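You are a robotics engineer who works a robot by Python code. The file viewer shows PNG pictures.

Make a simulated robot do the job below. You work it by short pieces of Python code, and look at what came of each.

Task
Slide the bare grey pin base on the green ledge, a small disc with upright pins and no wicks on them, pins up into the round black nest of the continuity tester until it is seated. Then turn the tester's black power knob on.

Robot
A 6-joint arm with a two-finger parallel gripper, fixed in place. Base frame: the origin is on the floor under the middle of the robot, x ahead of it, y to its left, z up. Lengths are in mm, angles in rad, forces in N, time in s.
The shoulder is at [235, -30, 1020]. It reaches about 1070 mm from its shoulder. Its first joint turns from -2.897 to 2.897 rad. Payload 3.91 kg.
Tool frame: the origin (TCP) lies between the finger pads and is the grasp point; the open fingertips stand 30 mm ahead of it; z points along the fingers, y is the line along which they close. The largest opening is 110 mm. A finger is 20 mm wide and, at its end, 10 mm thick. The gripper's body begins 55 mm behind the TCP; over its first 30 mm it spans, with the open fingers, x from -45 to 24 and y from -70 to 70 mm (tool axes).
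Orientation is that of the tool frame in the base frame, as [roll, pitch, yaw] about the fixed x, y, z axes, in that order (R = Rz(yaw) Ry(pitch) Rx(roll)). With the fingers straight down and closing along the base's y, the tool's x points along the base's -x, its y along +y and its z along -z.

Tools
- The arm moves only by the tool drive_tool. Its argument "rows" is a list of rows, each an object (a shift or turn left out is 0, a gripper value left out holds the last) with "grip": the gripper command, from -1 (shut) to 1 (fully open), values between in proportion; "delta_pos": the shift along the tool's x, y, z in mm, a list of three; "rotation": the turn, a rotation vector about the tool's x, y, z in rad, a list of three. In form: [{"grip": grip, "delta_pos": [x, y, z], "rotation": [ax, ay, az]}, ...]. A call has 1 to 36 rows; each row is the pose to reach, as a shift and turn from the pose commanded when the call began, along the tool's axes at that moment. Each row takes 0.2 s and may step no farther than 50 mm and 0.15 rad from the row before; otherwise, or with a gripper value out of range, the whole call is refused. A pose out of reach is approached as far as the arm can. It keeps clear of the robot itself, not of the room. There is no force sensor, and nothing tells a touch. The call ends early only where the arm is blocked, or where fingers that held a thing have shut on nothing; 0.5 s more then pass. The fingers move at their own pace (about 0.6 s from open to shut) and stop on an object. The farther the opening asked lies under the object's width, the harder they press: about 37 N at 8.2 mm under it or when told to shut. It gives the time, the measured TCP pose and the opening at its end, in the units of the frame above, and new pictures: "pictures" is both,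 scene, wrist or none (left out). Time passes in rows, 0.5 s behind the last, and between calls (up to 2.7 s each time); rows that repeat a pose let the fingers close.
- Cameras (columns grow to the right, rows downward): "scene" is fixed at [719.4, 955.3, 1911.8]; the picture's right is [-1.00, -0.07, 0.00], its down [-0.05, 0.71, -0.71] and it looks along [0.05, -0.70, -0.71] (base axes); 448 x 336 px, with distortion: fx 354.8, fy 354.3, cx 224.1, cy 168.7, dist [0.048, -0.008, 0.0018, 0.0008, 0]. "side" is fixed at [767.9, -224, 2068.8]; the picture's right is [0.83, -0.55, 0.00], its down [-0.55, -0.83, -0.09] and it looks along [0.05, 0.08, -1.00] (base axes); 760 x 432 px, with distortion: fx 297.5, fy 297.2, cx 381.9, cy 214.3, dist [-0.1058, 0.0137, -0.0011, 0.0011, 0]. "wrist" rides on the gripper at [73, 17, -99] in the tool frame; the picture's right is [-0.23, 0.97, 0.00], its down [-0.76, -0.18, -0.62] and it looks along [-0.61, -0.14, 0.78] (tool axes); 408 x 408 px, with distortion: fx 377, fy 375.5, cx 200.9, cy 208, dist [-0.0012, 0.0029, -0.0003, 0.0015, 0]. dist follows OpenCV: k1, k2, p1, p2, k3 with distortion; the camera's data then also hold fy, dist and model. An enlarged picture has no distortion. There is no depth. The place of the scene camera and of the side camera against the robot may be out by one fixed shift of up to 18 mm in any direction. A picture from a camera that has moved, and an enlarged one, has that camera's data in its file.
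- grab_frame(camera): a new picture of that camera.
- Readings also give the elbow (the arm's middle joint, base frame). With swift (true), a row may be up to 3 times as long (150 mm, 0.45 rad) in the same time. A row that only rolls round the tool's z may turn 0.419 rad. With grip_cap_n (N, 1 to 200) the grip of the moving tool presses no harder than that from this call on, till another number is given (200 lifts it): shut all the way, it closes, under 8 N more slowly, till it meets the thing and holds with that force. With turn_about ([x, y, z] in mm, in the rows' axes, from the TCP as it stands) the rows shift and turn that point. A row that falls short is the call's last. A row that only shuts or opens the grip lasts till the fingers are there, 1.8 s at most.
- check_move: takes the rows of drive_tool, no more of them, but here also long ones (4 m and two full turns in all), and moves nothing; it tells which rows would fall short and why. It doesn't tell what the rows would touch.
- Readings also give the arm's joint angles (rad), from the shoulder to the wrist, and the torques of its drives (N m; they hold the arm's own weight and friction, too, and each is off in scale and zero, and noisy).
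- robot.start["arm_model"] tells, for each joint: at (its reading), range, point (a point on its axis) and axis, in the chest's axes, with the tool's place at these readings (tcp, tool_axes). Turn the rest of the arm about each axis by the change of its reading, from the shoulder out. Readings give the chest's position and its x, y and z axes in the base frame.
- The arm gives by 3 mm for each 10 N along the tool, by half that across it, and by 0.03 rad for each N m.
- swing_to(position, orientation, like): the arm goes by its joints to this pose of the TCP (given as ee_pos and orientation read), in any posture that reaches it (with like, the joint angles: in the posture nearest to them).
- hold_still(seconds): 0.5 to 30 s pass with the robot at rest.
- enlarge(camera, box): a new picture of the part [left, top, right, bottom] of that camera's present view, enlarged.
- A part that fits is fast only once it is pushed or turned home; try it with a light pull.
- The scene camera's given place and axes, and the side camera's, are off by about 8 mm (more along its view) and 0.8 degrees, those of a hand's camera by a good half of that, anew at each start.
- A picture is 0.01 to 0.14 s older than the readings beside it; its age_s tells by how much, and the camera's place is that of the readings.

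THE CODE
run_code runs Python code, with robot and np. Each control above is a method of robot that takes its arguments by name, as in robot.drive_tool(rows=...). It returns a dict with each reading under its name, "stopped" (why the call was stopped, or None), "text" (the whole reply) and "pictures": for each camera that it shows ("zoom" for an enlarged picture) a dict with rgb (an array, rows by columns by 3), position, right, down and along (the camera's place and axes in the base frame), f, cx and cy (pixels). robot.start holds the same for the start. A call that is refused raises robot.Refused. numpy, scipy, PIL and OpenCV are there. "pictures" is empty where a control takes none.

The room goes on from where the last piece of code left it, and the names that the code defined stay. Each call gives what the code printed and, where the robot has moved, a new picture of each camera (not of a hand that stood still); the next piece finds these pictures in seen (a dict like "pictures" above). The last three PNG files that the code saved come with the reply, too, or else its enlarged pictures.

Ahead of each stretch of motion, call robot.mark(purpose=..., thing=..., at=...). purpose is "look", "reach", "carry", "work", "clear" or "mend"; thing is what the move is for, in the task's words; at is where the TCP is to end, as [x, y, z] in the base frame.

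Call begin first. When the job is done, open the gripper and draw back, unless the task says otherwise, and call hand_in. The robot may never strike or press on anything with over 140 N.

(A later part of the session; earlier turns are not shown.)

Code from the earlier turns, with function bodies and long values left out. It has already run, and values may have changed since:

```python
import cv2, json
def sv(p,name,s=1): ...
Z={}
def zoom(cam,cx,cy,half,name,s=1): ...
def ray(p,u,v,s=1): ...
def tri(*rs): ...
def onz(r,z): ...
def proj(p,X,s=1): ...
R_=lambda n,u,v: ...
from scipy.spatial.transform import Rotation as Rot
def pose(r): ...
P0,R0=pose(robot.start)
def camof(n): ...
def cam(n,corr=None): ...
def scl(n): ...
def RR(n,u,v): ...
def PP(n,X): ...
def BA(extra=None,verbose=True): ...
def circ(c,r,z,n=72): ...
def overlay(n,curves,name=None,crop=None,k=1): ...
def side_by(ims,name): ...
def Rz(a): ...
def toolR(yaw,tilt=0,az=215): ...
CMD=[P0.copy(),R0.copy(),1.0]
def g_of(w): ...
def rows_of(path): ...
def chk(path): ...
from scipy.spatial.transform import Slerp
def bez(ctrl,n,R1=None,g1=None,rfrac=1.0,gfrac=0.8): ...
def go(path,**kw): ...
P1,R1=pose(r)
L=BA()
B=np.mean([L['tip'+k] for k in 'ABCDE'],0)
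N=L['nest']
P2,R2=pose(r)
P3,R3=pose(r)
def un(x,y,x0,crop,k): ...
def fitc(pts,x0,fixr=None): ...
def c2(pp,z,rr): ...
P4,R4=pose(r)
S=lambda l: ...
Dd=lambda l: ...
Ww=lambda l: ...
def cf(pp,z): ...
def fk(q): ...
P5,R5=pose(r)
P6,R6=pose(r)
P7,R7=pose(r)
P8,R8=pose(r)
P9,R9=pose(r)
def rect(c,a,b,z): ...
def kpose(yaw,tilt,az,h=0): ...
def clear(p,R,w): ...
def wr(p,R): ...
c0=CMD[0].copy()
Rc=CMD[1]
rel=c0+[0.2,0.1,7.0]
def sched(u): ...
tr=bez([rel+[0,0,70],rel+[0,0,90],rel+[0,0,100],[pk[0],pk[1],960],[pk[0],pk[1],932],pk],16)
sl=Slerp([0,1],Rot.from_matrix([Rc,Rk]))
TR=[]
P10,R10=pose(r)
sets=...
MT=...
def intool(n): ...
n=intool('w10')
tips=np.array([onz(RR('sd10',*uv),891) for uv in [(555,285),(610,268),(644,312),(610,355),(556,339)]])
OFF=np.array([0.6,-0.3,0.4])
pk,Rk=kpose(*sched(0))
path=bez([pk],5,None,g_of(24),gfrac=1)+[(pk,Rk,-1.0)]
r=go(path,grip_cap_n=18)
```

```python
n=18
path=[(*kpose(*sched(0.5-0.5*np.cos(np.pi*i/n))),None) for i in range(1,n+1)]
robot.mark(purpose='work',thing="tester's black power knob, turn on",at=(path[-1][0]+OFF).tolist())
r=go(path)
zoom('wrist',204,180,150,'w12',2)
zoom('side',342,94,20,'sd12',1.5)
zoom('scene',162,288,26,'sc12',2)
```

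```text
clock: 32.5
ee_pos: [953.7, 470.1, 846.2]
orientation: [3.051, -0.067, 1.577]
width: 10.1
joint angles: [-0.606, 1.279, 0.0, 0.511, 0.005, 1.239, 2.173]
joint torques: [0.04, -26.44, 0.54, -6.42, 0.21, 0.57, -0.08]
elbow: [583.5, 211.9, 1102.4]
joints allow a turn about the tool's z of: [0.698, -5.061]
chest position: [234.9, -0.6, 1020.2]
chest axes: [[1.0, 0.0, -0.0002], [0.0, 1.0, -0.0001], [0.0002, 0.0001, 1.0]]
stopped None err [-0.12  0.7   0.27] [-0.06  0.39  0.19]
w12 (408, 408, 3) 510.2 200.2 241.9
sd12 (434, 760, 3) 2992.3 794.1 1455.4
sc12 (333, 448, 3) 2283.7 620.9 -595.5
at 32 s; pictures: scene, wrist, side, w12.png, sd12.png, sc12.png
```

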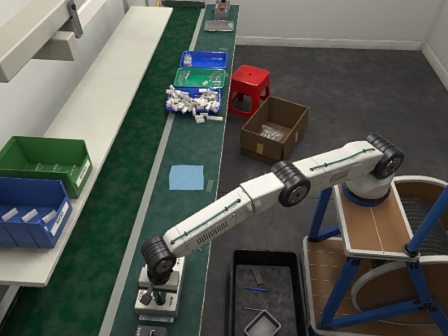

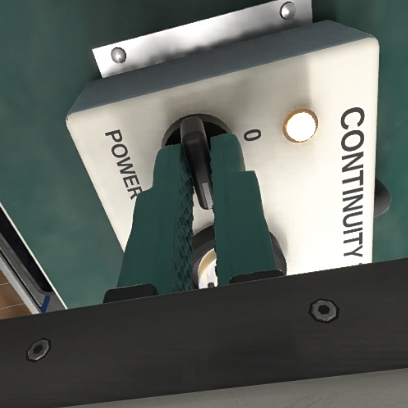

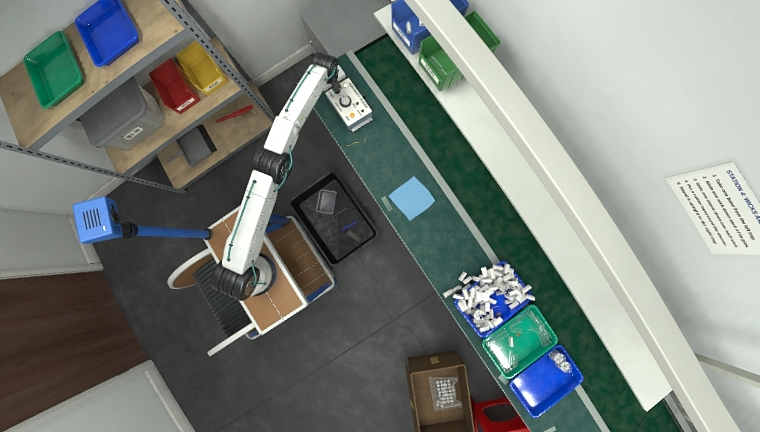

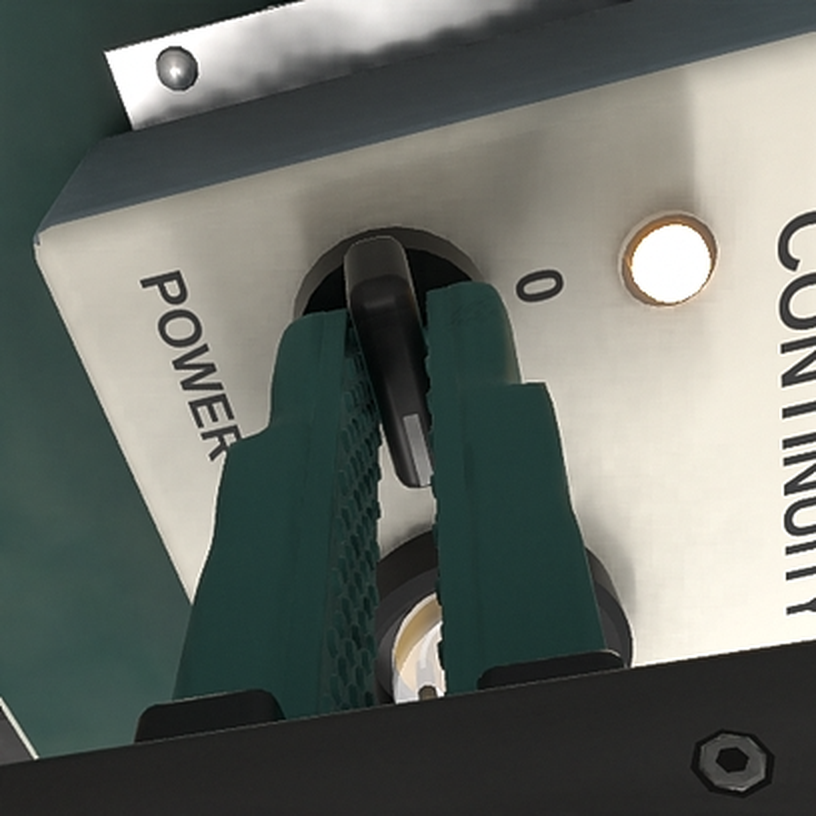

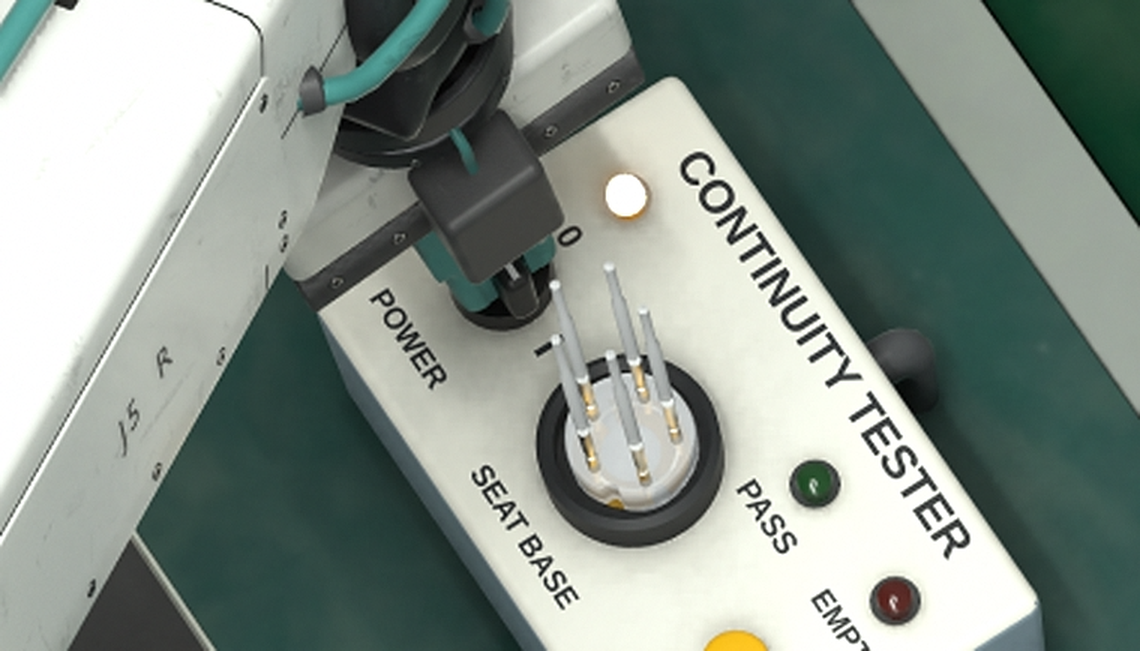

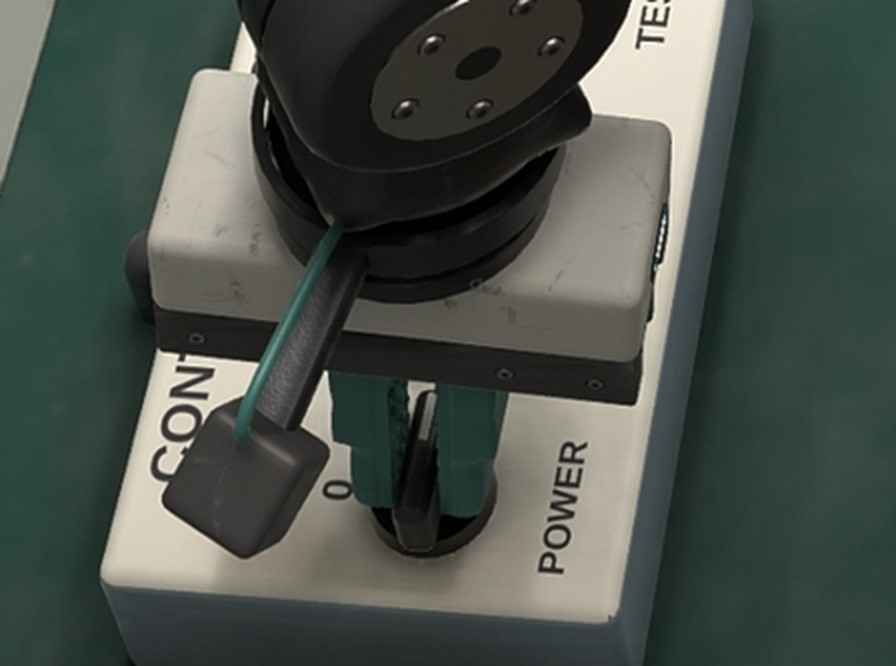

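```python
c0=CMD[0].copy(); Rc=CMD[1]; end=np.array([850,440,1000.])
CMD[2]=g_of(36)
path=[(c0,Rc,g_of(36))]+bez([c0+[-3,-1,60],c0+[-12,0,125],end],11,None,1.0,gfrac=1.0)
print([min(clear(p,R,(g+1)*55).values()) for p,R,g in path], max(wr(p,R) for p,R,g in path))
assert max(wr(p,R) for p,R,g in path)<858
robot.mark(purpose='clear',thing="tester's black power knob",at=end.tolist())
r=go(path)
zoom('side',342,92,26,'sd13',1.5)
zoom('scene',162,284,28,'sc13',2)
zoom('side',327,72,14,'sd13b',1)
```

```text
[6.7, 10.2, 21.7, 40.6, 43.0, 46.1, 52.8, 64.0, 74.8, 83.4, 89.3, 91.4] 852.1490920486642
clock: 35.7
ee_pos: [849.2, 440.3, 1000.1]
orientation: [3.043, -0.072, 1.576]
width: 107.9
joint angles: [-0.654, 0.768, 0.0, 1.126, -0.003, 1.126, 2.224]
joint torques: [1.13, -22.61, 0.9, -7.22, 0.2, -0.17, -0.09]
elbow: [494.8, 173.0, 1301.9]
joints allow a turn about the tool's z of: [0.698, -5.236]
chest position: [234.8, -0.6, 1020.2]
chest axes: [[1.0, 0.0, -0.0001], [0.0, 1.0, -0.0001], [0.0001, 0.0001, 1.0]]
stopped None err [-0.8  0.3  0.1] [ 0.23 -0.07  0.1 ]
sd13 (434, 760, 3) 2290.5 699.7 1184.3
sc13 (333, 448, 3) 2133.0 594.9 -521.7
sd13b (434, 760, 3) 3705.2 1088.2 2044.2
at 36 s; pictures: scene, wrist, side, sd13.png, sc13.png, sd13b.png
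```

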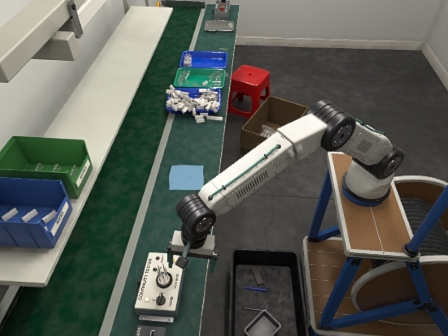

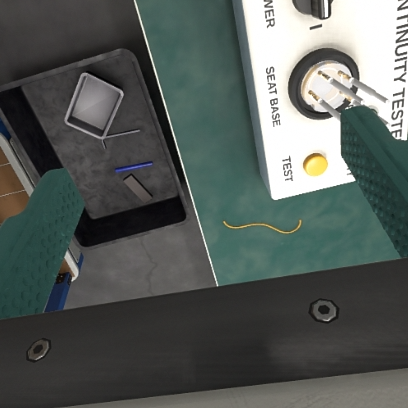

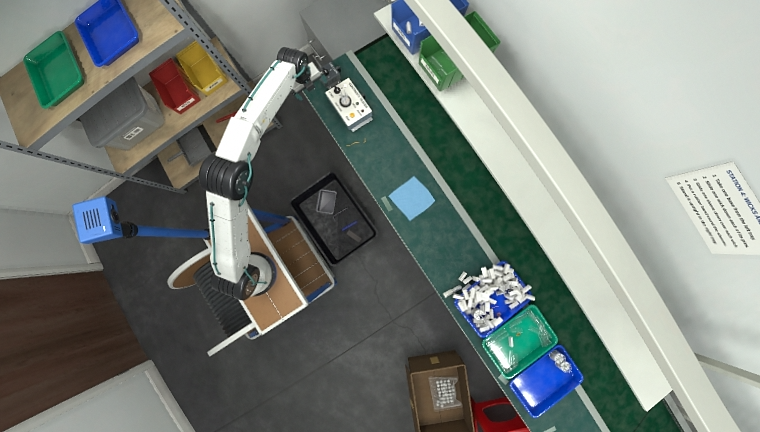

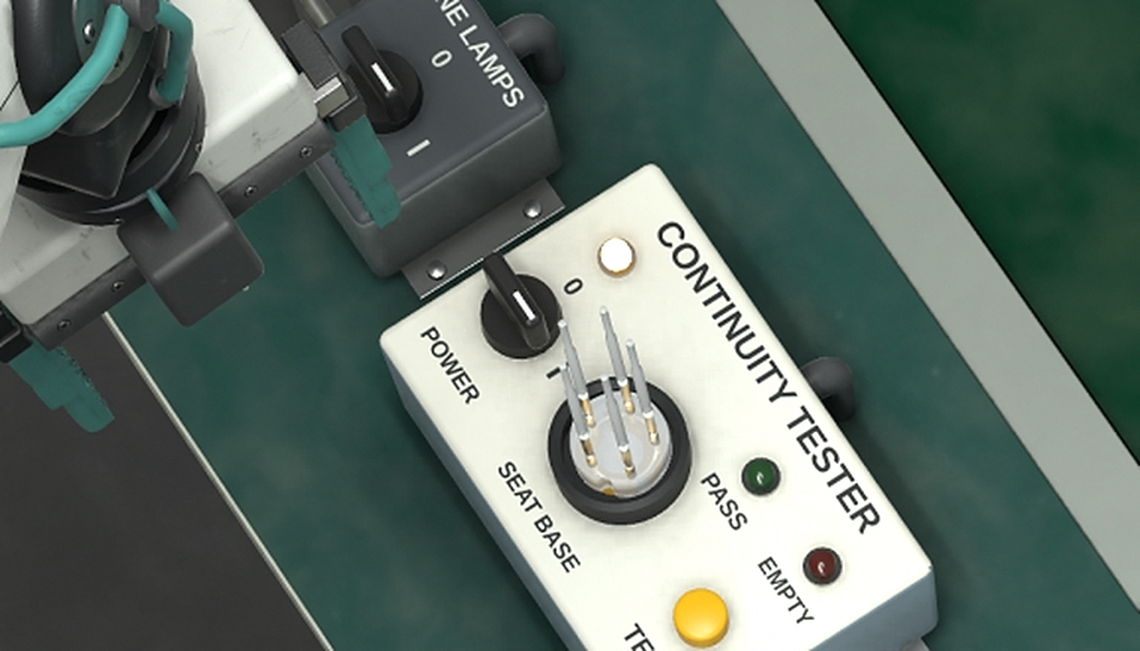

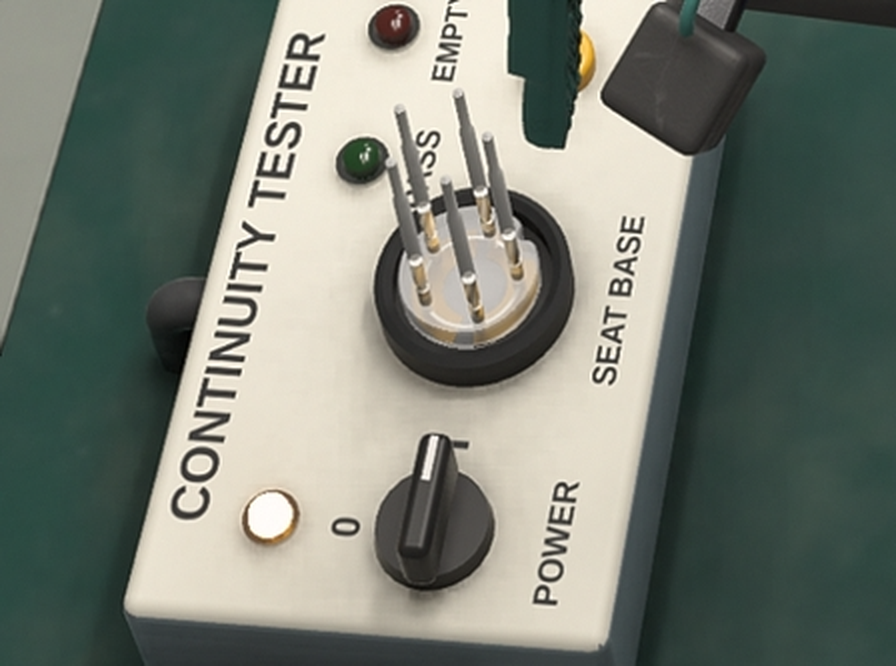

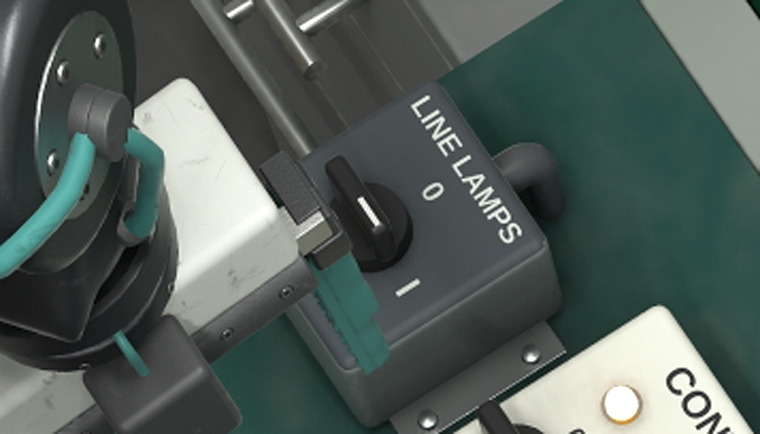

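```python
T=np.array([tri(RR('sc13',*a),RR('sd13',*b))[0] for a,b in [((400,108),(630,343)),((459,93),(604,377)),((488,135),(563,364)),((446,180),(562,323)),((391,162),(604,310))]])
print(T); print('offset from nest',T.mean(0)-N,'pin height on ledge',B[2]-749.7)
a=onz(RR('sc13',428,480),829.4);b=onz(RR('sc13',433,436),829.4); print('knob',np.degrees(np.arctan2(*(b-a)[[1,0]])))
```

```text
[[970.18 395.5  891.05]
 [955.49 390.   891.16]
 [945.57 401.92 891.76]
 [953.91 415.3  891.21]
 [969.25 411.14 890.92]]
offset from nest [ 0.45 -0.1  81.94] pin height on ledge 81.77244667343359
knob -84.64677780548266
at 36 s; pictures: none, as the robot has not moved
```

```python
zoom('scene',161,298,9,'sc14',2); zoom('side',337,90,7,'sd14',1.5)
for n in ['sc14','sd14']:
    g=Z[n]['rgb'].mean(2); c=proj(cam(n),[957,461.5,829.4]); m=(g>140).astype(np.uint8)
    _,lab=cv2.connectedComponents(m); ys,xs=np.nonzero(lab==lab[int(round(c[1])),int(round(c[0]))])
    Q=np.array([onz(ray(cam(n),x,y),829.4)[:2] for x,y in zip(xs,ys)]); v=np.linalg.svd(Q-Q.mean(0),full_matrices=False)[2][0]; v*=-np.sign(v[1])
    print(n,len(Q),Q.mean(0),np.degrees(np.arctan2(v[1],v[0])))
```

```text
sc14 (333, 448, 3) 5611.2 1214.0 -1862.5
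sd14 (434, 760, 3) 3705.2 952.8 1799.6
sc14 650 [956.51 461.69] -90.02093250773862
sd14 222 [956.32 461.74] -89.7482175684155
at 36 s; pictures: sc14.png, sd14.png
```

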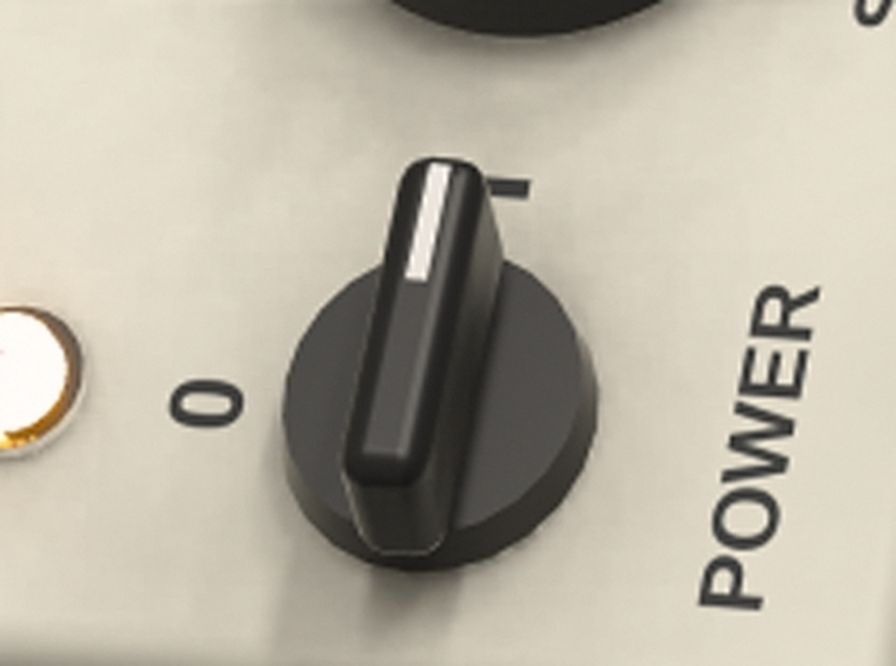

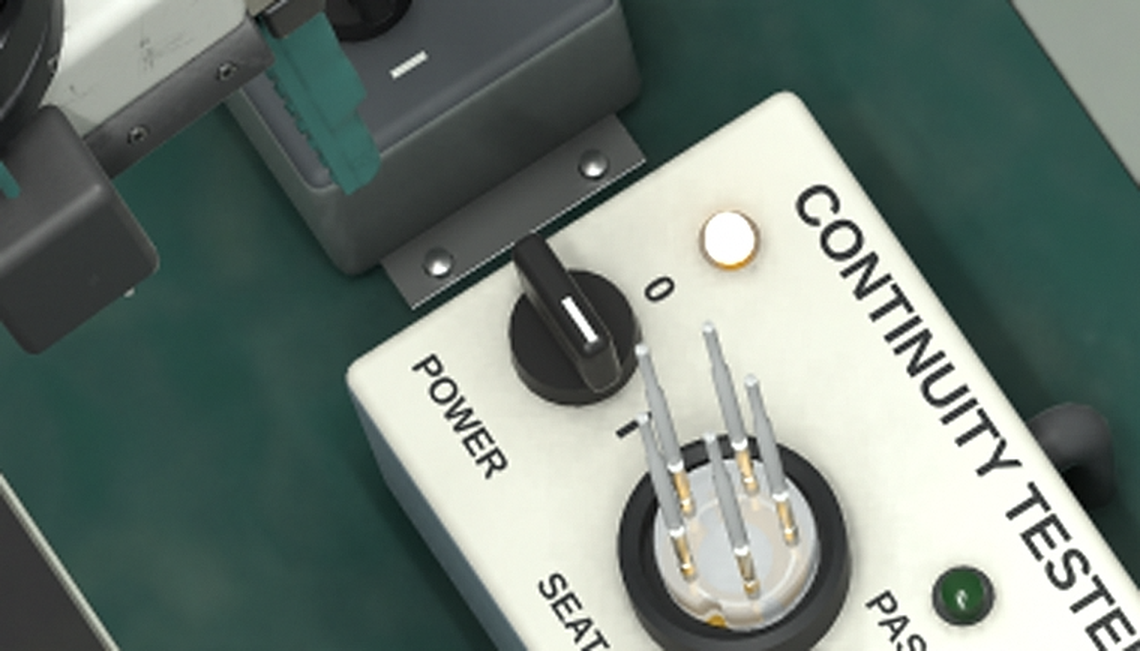

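Request:
hand_in()

```text
Handed in.
```

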